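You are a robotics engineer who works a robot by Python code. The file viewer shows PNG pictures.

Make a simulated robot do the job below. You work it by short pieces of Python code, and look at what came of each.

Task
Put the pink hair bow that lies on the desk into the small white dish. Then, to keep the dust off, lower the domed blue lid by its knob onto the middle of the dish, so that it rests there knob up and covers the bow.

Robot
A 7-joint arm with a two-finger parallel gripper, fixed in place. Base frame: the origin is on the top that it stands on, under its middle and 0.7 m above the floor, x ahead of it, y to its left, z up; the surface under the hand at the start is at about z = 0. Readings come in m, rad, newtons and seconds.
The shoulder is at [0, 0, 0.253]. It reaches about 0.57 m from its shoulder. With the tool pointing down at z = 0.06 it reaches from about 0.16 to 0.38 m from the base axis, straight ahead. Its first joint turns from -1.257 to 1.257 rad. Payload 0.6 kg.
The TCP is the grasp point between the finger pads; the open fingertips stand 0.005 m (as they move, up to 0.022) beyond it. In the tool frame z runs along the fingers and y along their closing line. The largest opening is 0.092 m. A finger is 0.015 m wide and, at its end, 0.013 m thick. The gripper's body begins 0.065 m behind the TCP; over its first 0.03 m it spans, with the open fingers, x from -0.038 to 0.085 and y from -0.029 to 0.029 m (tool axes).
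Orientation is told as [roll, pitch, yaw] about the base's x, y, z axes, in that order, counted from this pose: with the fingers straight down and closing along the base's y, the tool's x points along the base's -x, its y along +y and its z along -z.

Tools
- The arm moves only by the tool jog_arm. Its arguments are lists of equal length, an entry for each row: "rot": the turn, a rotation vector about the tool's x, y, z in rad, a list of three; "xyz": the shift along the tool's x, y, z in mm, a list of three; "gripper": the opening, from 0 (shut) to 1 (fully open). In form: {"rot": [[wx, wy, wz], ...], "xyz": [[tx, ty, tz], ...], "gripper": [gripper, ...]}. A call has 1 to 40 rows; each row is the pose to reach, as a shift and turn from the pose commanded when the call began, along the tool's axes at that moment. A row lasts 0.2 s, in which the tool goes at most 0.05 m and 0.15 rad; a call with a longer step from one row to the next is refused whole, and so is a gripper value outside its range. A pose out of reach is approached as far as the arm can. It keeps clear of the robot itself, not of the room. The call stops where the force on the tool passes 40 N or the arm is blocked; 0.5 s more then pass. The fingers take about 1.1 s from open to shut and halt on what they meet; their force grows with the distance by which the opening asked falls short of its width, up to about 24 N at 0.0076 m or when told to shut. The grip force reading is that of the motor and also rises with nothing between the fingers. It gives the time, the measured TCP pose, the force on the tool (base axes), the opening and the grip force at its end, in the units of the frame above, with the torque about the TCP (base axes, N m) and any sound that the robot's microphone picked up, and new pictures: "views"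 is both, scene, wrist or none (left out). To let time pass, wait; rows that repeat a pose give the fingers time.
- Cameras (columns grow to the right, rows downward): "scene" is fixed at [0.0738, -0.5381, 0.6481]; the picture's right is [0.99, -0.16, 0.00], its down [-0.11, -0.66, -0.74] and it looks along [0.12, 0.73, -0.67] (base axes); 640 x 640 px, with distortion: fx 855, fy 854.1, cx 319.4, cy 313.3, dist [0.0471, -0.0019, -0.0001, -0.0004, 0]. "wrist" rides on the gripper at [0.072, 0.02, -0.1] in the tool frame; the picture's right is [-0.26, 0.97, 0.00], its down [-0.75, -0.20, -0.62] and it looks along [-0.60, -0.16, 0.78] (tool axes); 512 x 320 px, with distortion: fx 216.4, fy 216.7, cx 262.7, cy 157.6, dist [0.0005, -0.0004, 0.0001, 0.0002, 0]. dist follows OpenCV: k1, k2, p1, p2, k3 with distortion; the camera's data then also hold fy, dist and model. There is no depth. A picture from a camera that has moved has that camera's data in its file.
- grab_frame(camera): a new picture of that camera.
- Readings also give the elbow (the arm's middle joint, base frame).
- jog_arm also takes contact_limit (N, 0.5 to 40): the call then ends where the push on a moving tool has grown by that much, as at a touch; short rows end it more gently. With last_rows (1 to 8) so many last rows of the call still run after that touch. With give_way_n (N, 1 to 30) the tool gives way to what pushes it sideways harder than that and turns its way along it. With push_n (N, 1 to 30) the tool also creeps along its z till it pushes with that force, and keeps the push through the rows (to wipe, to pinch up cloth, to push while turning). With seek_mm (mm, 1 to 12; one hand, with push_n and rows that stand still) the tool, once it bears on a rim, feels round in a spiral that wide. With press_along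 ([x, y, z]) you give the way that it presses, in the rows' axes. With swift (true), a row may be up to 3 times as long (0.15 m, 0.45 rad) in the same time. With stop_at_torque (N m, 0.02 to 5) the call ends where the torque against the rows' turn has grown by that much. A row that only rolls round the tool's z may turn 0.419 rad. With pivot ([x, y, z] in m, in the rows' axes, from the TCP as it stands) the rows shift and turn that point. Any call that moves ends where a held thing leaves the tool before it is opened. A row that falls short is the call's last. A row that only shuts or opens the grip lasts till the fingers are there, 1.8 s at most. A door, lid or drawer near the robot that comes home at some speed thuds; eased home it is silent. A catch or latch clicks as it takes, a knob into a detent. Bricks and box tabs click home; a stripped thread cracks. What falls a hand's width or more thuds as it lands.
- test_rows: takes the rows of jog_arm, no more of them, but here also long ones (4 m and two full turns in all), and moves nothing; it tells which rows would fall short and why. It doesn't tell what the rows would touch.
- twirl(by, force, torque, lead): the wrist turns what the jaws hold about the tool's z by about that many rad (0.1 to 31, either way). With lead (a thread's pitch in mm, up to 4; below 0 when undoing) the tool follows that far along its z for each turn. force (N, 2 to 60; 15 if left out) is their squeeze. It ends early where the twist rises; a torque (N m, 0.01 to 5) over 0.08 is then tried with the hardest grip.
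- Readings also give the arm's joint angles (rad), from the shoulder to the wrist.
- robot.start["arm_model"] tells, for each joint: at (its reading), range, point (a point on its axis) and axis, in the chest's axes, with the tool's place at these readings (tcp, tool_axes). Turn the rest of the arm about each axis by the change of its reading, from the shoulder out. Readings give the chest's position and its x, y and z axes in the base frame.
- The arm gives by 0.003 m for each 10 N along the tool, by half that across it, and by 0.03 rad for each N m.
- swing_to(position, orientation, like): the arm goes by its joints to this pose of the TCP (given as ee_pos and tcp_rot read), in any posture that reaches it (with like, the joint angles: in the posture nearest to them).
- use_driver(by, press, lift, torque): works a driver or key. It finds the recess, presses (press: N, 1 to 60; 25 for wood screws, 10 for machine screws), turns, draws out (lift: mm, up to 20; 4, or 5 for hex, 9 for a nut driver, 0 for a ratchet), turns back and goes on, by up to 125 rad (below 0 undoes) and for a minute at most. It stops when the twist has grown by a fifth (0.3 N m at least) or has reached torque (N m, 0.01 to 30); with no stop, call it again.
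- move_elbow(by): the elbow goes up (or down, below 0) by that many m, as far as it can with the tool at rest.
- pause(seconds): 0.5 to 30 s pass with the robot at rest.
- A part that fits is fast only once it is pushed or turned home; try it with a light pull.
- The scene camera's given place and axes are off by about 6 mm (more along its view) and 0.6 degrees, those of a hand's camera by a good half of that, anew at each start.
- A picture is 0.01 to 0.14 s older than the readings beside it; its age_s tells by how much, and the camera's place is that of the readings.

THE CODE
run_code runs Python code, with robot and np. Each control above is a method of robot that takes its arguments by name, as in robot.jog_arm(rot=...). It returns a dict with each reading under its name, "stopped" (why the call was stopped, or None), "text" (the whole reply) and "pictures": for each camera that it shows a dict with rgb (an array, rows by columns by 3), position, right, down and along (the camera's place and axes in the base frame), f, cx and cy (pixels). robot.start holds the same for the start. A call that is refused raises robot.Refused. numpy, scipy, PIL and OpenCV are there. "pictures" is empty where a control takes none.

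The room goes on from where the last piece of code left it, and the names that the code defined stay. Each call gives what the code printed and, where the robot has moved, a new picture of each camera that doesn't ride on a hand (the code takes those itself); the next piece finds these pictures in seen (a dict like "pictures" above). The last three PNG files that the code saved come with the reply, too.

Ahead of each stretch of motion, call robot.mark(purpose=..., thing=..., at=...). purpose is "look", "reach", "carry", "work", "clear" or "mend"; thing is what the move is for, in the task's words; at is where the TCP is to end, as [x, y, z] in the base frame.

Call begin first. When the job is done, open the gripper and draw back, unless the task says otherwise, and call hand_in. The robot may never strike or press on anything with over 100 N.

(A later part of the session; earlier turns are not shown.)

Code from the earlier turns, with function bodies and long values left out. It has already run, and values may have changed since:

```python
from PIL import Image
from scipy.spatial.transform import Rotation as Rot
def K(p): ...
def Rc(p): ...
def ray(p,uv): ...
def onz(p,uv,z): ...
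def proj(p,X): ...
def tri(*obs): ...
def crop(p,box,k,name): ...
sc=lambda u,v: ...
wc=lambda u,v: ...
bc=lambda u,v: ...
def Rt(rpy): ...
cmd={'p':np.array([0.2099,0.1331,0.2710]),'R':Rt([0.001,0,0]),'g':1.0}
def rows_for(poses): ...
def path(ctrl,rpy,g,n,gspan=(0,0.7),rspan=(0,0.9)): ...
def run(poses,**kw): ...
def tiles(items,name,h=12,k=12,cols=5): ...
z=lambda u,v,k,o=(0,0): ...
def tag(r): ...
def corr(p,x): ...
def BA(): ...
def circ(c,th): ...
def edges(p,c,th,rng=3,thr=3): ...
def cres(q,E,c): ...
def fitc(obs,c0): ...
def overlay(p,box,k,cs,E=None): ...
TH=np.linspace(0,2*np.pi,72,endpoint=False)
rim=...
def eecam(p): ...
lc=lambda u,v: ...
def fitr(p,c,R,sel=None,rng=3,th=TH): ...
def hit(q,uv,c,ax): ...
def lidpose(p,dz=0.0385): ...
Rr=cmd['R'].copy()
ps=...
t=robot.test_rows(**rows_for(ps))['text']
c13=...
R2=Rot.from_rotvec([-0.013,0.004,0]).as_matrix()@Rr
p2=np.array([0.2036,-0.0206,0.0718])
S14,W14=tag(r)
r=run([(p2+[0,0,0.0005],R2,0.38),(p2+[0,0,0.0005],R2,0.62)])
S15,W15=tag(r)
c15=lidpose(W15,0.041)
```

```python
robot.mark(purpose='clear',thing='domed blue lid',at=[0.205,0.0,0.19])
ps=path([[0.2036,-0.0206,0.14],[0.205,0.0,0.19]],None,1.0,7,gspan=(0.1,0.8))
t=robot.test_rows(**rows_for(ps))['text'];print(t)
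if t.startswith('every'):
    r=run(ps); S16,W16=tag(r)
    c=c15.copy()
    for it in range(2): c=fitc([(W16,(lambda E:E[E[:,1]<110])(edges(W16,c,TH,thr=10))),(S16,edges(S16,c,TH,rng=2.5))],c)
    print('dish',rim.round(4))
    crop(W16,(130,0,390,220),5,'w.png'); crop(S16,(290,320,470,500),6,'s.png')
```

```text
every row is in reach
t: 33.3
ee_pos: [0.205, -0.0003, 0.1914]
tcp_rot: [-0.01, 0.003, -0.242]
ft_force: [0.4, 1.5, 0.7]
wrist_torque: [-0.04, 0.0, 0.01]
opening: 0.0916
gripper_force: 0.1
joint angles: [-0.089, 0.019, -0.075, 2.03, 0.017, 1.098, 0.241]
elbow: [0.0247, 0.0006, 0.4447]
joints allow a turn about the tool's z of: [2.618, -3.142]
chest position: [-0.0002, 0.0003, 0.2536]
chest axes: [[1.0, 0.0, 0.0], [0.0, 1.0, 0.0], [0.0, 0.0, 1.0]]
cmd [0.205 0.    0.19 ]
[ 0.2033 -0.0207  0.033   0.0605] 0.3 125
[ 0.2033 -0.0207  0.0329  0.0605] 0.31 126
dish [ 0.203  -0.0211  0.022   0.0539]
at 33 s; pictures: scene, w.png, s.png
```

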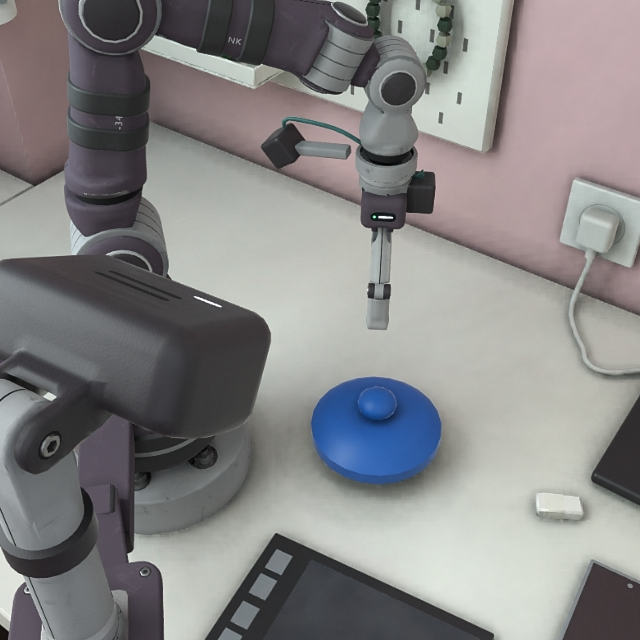

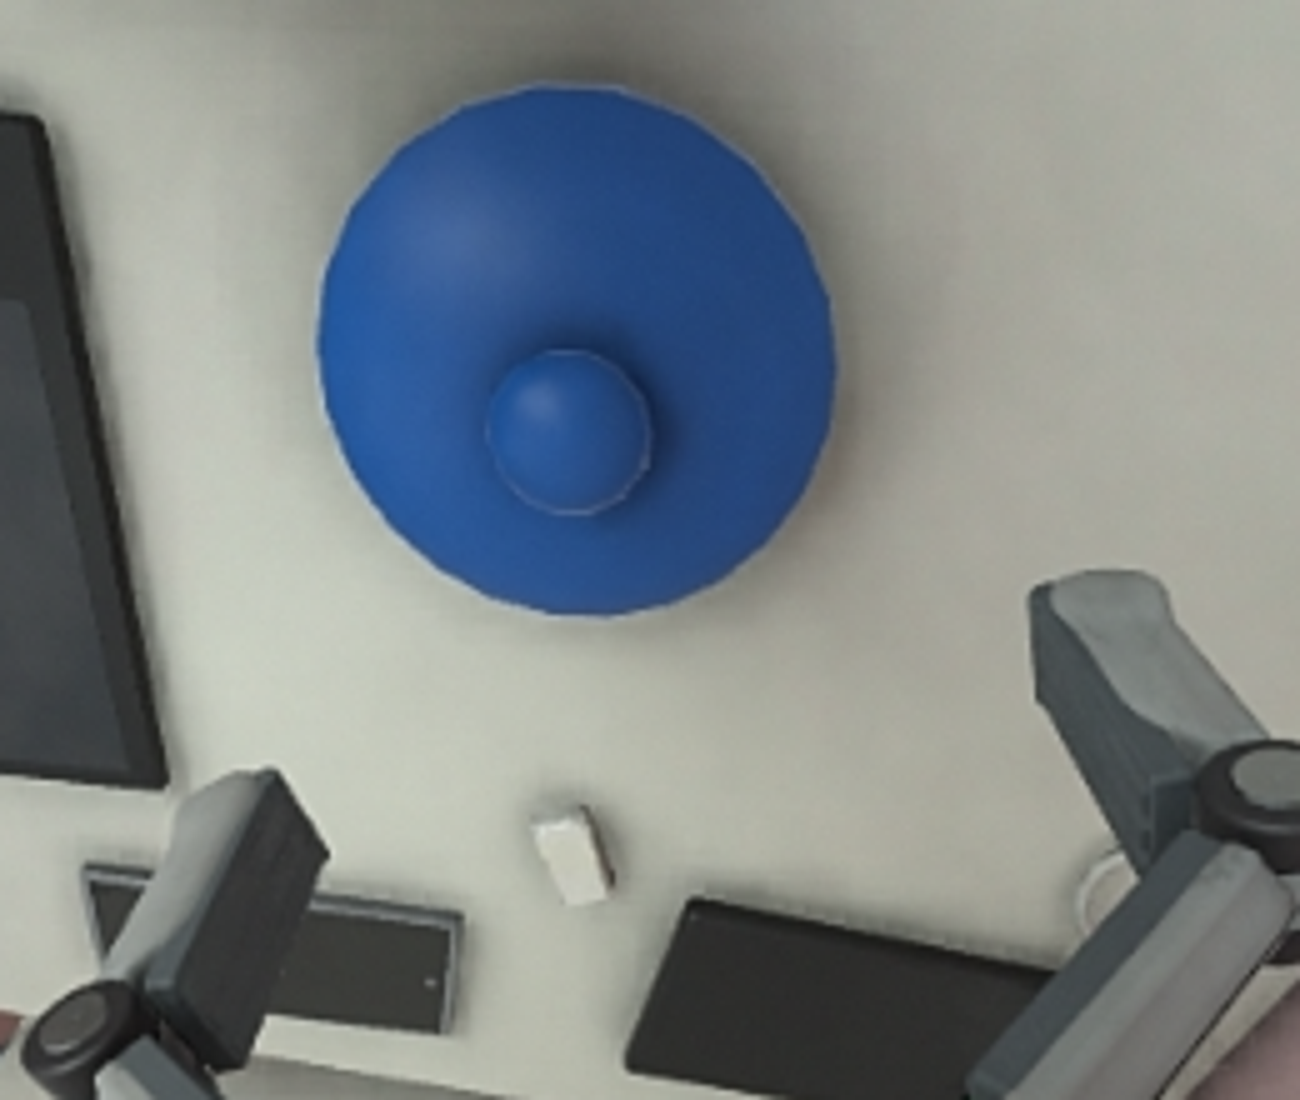

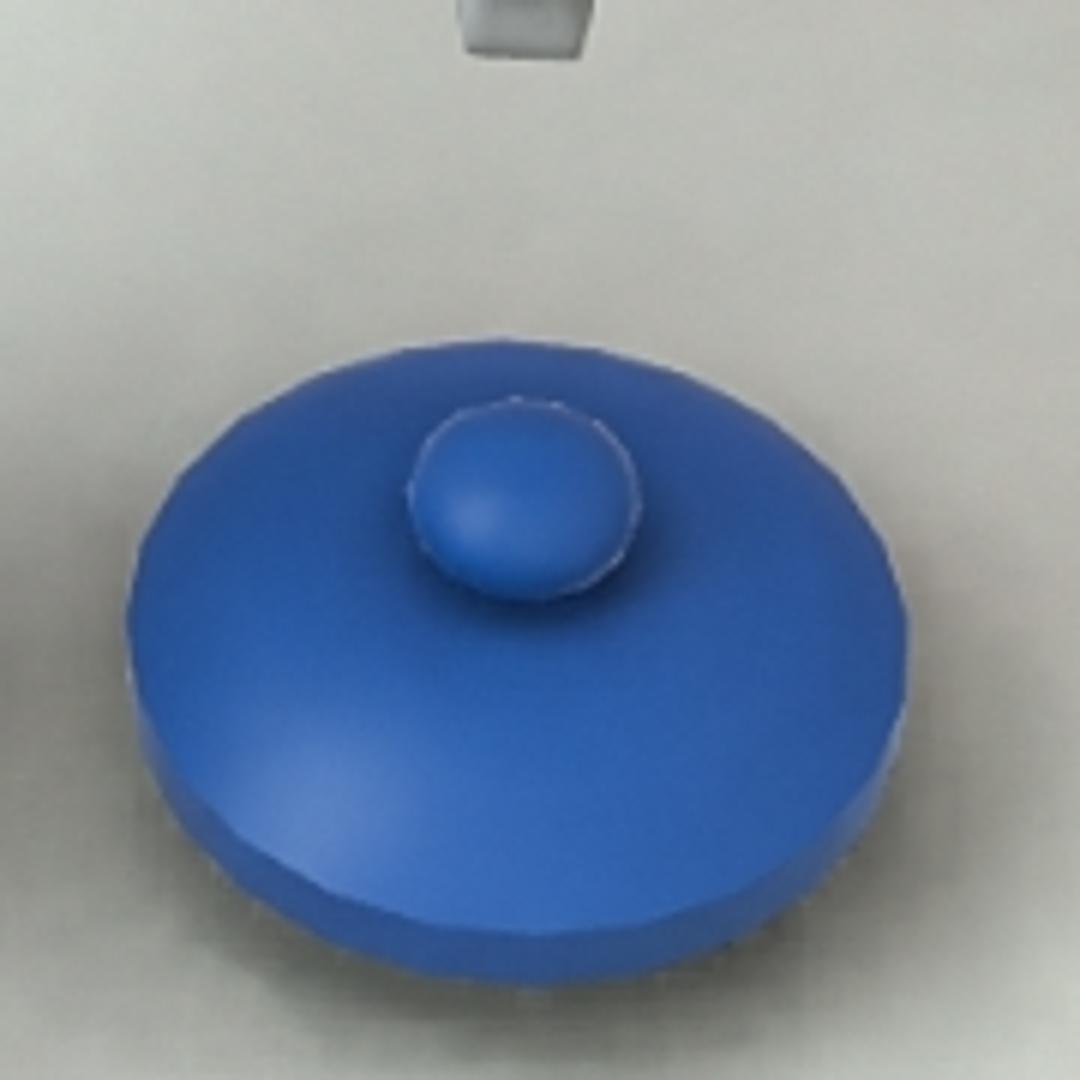

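Request:
hand_in()

```text
Handed in.
```

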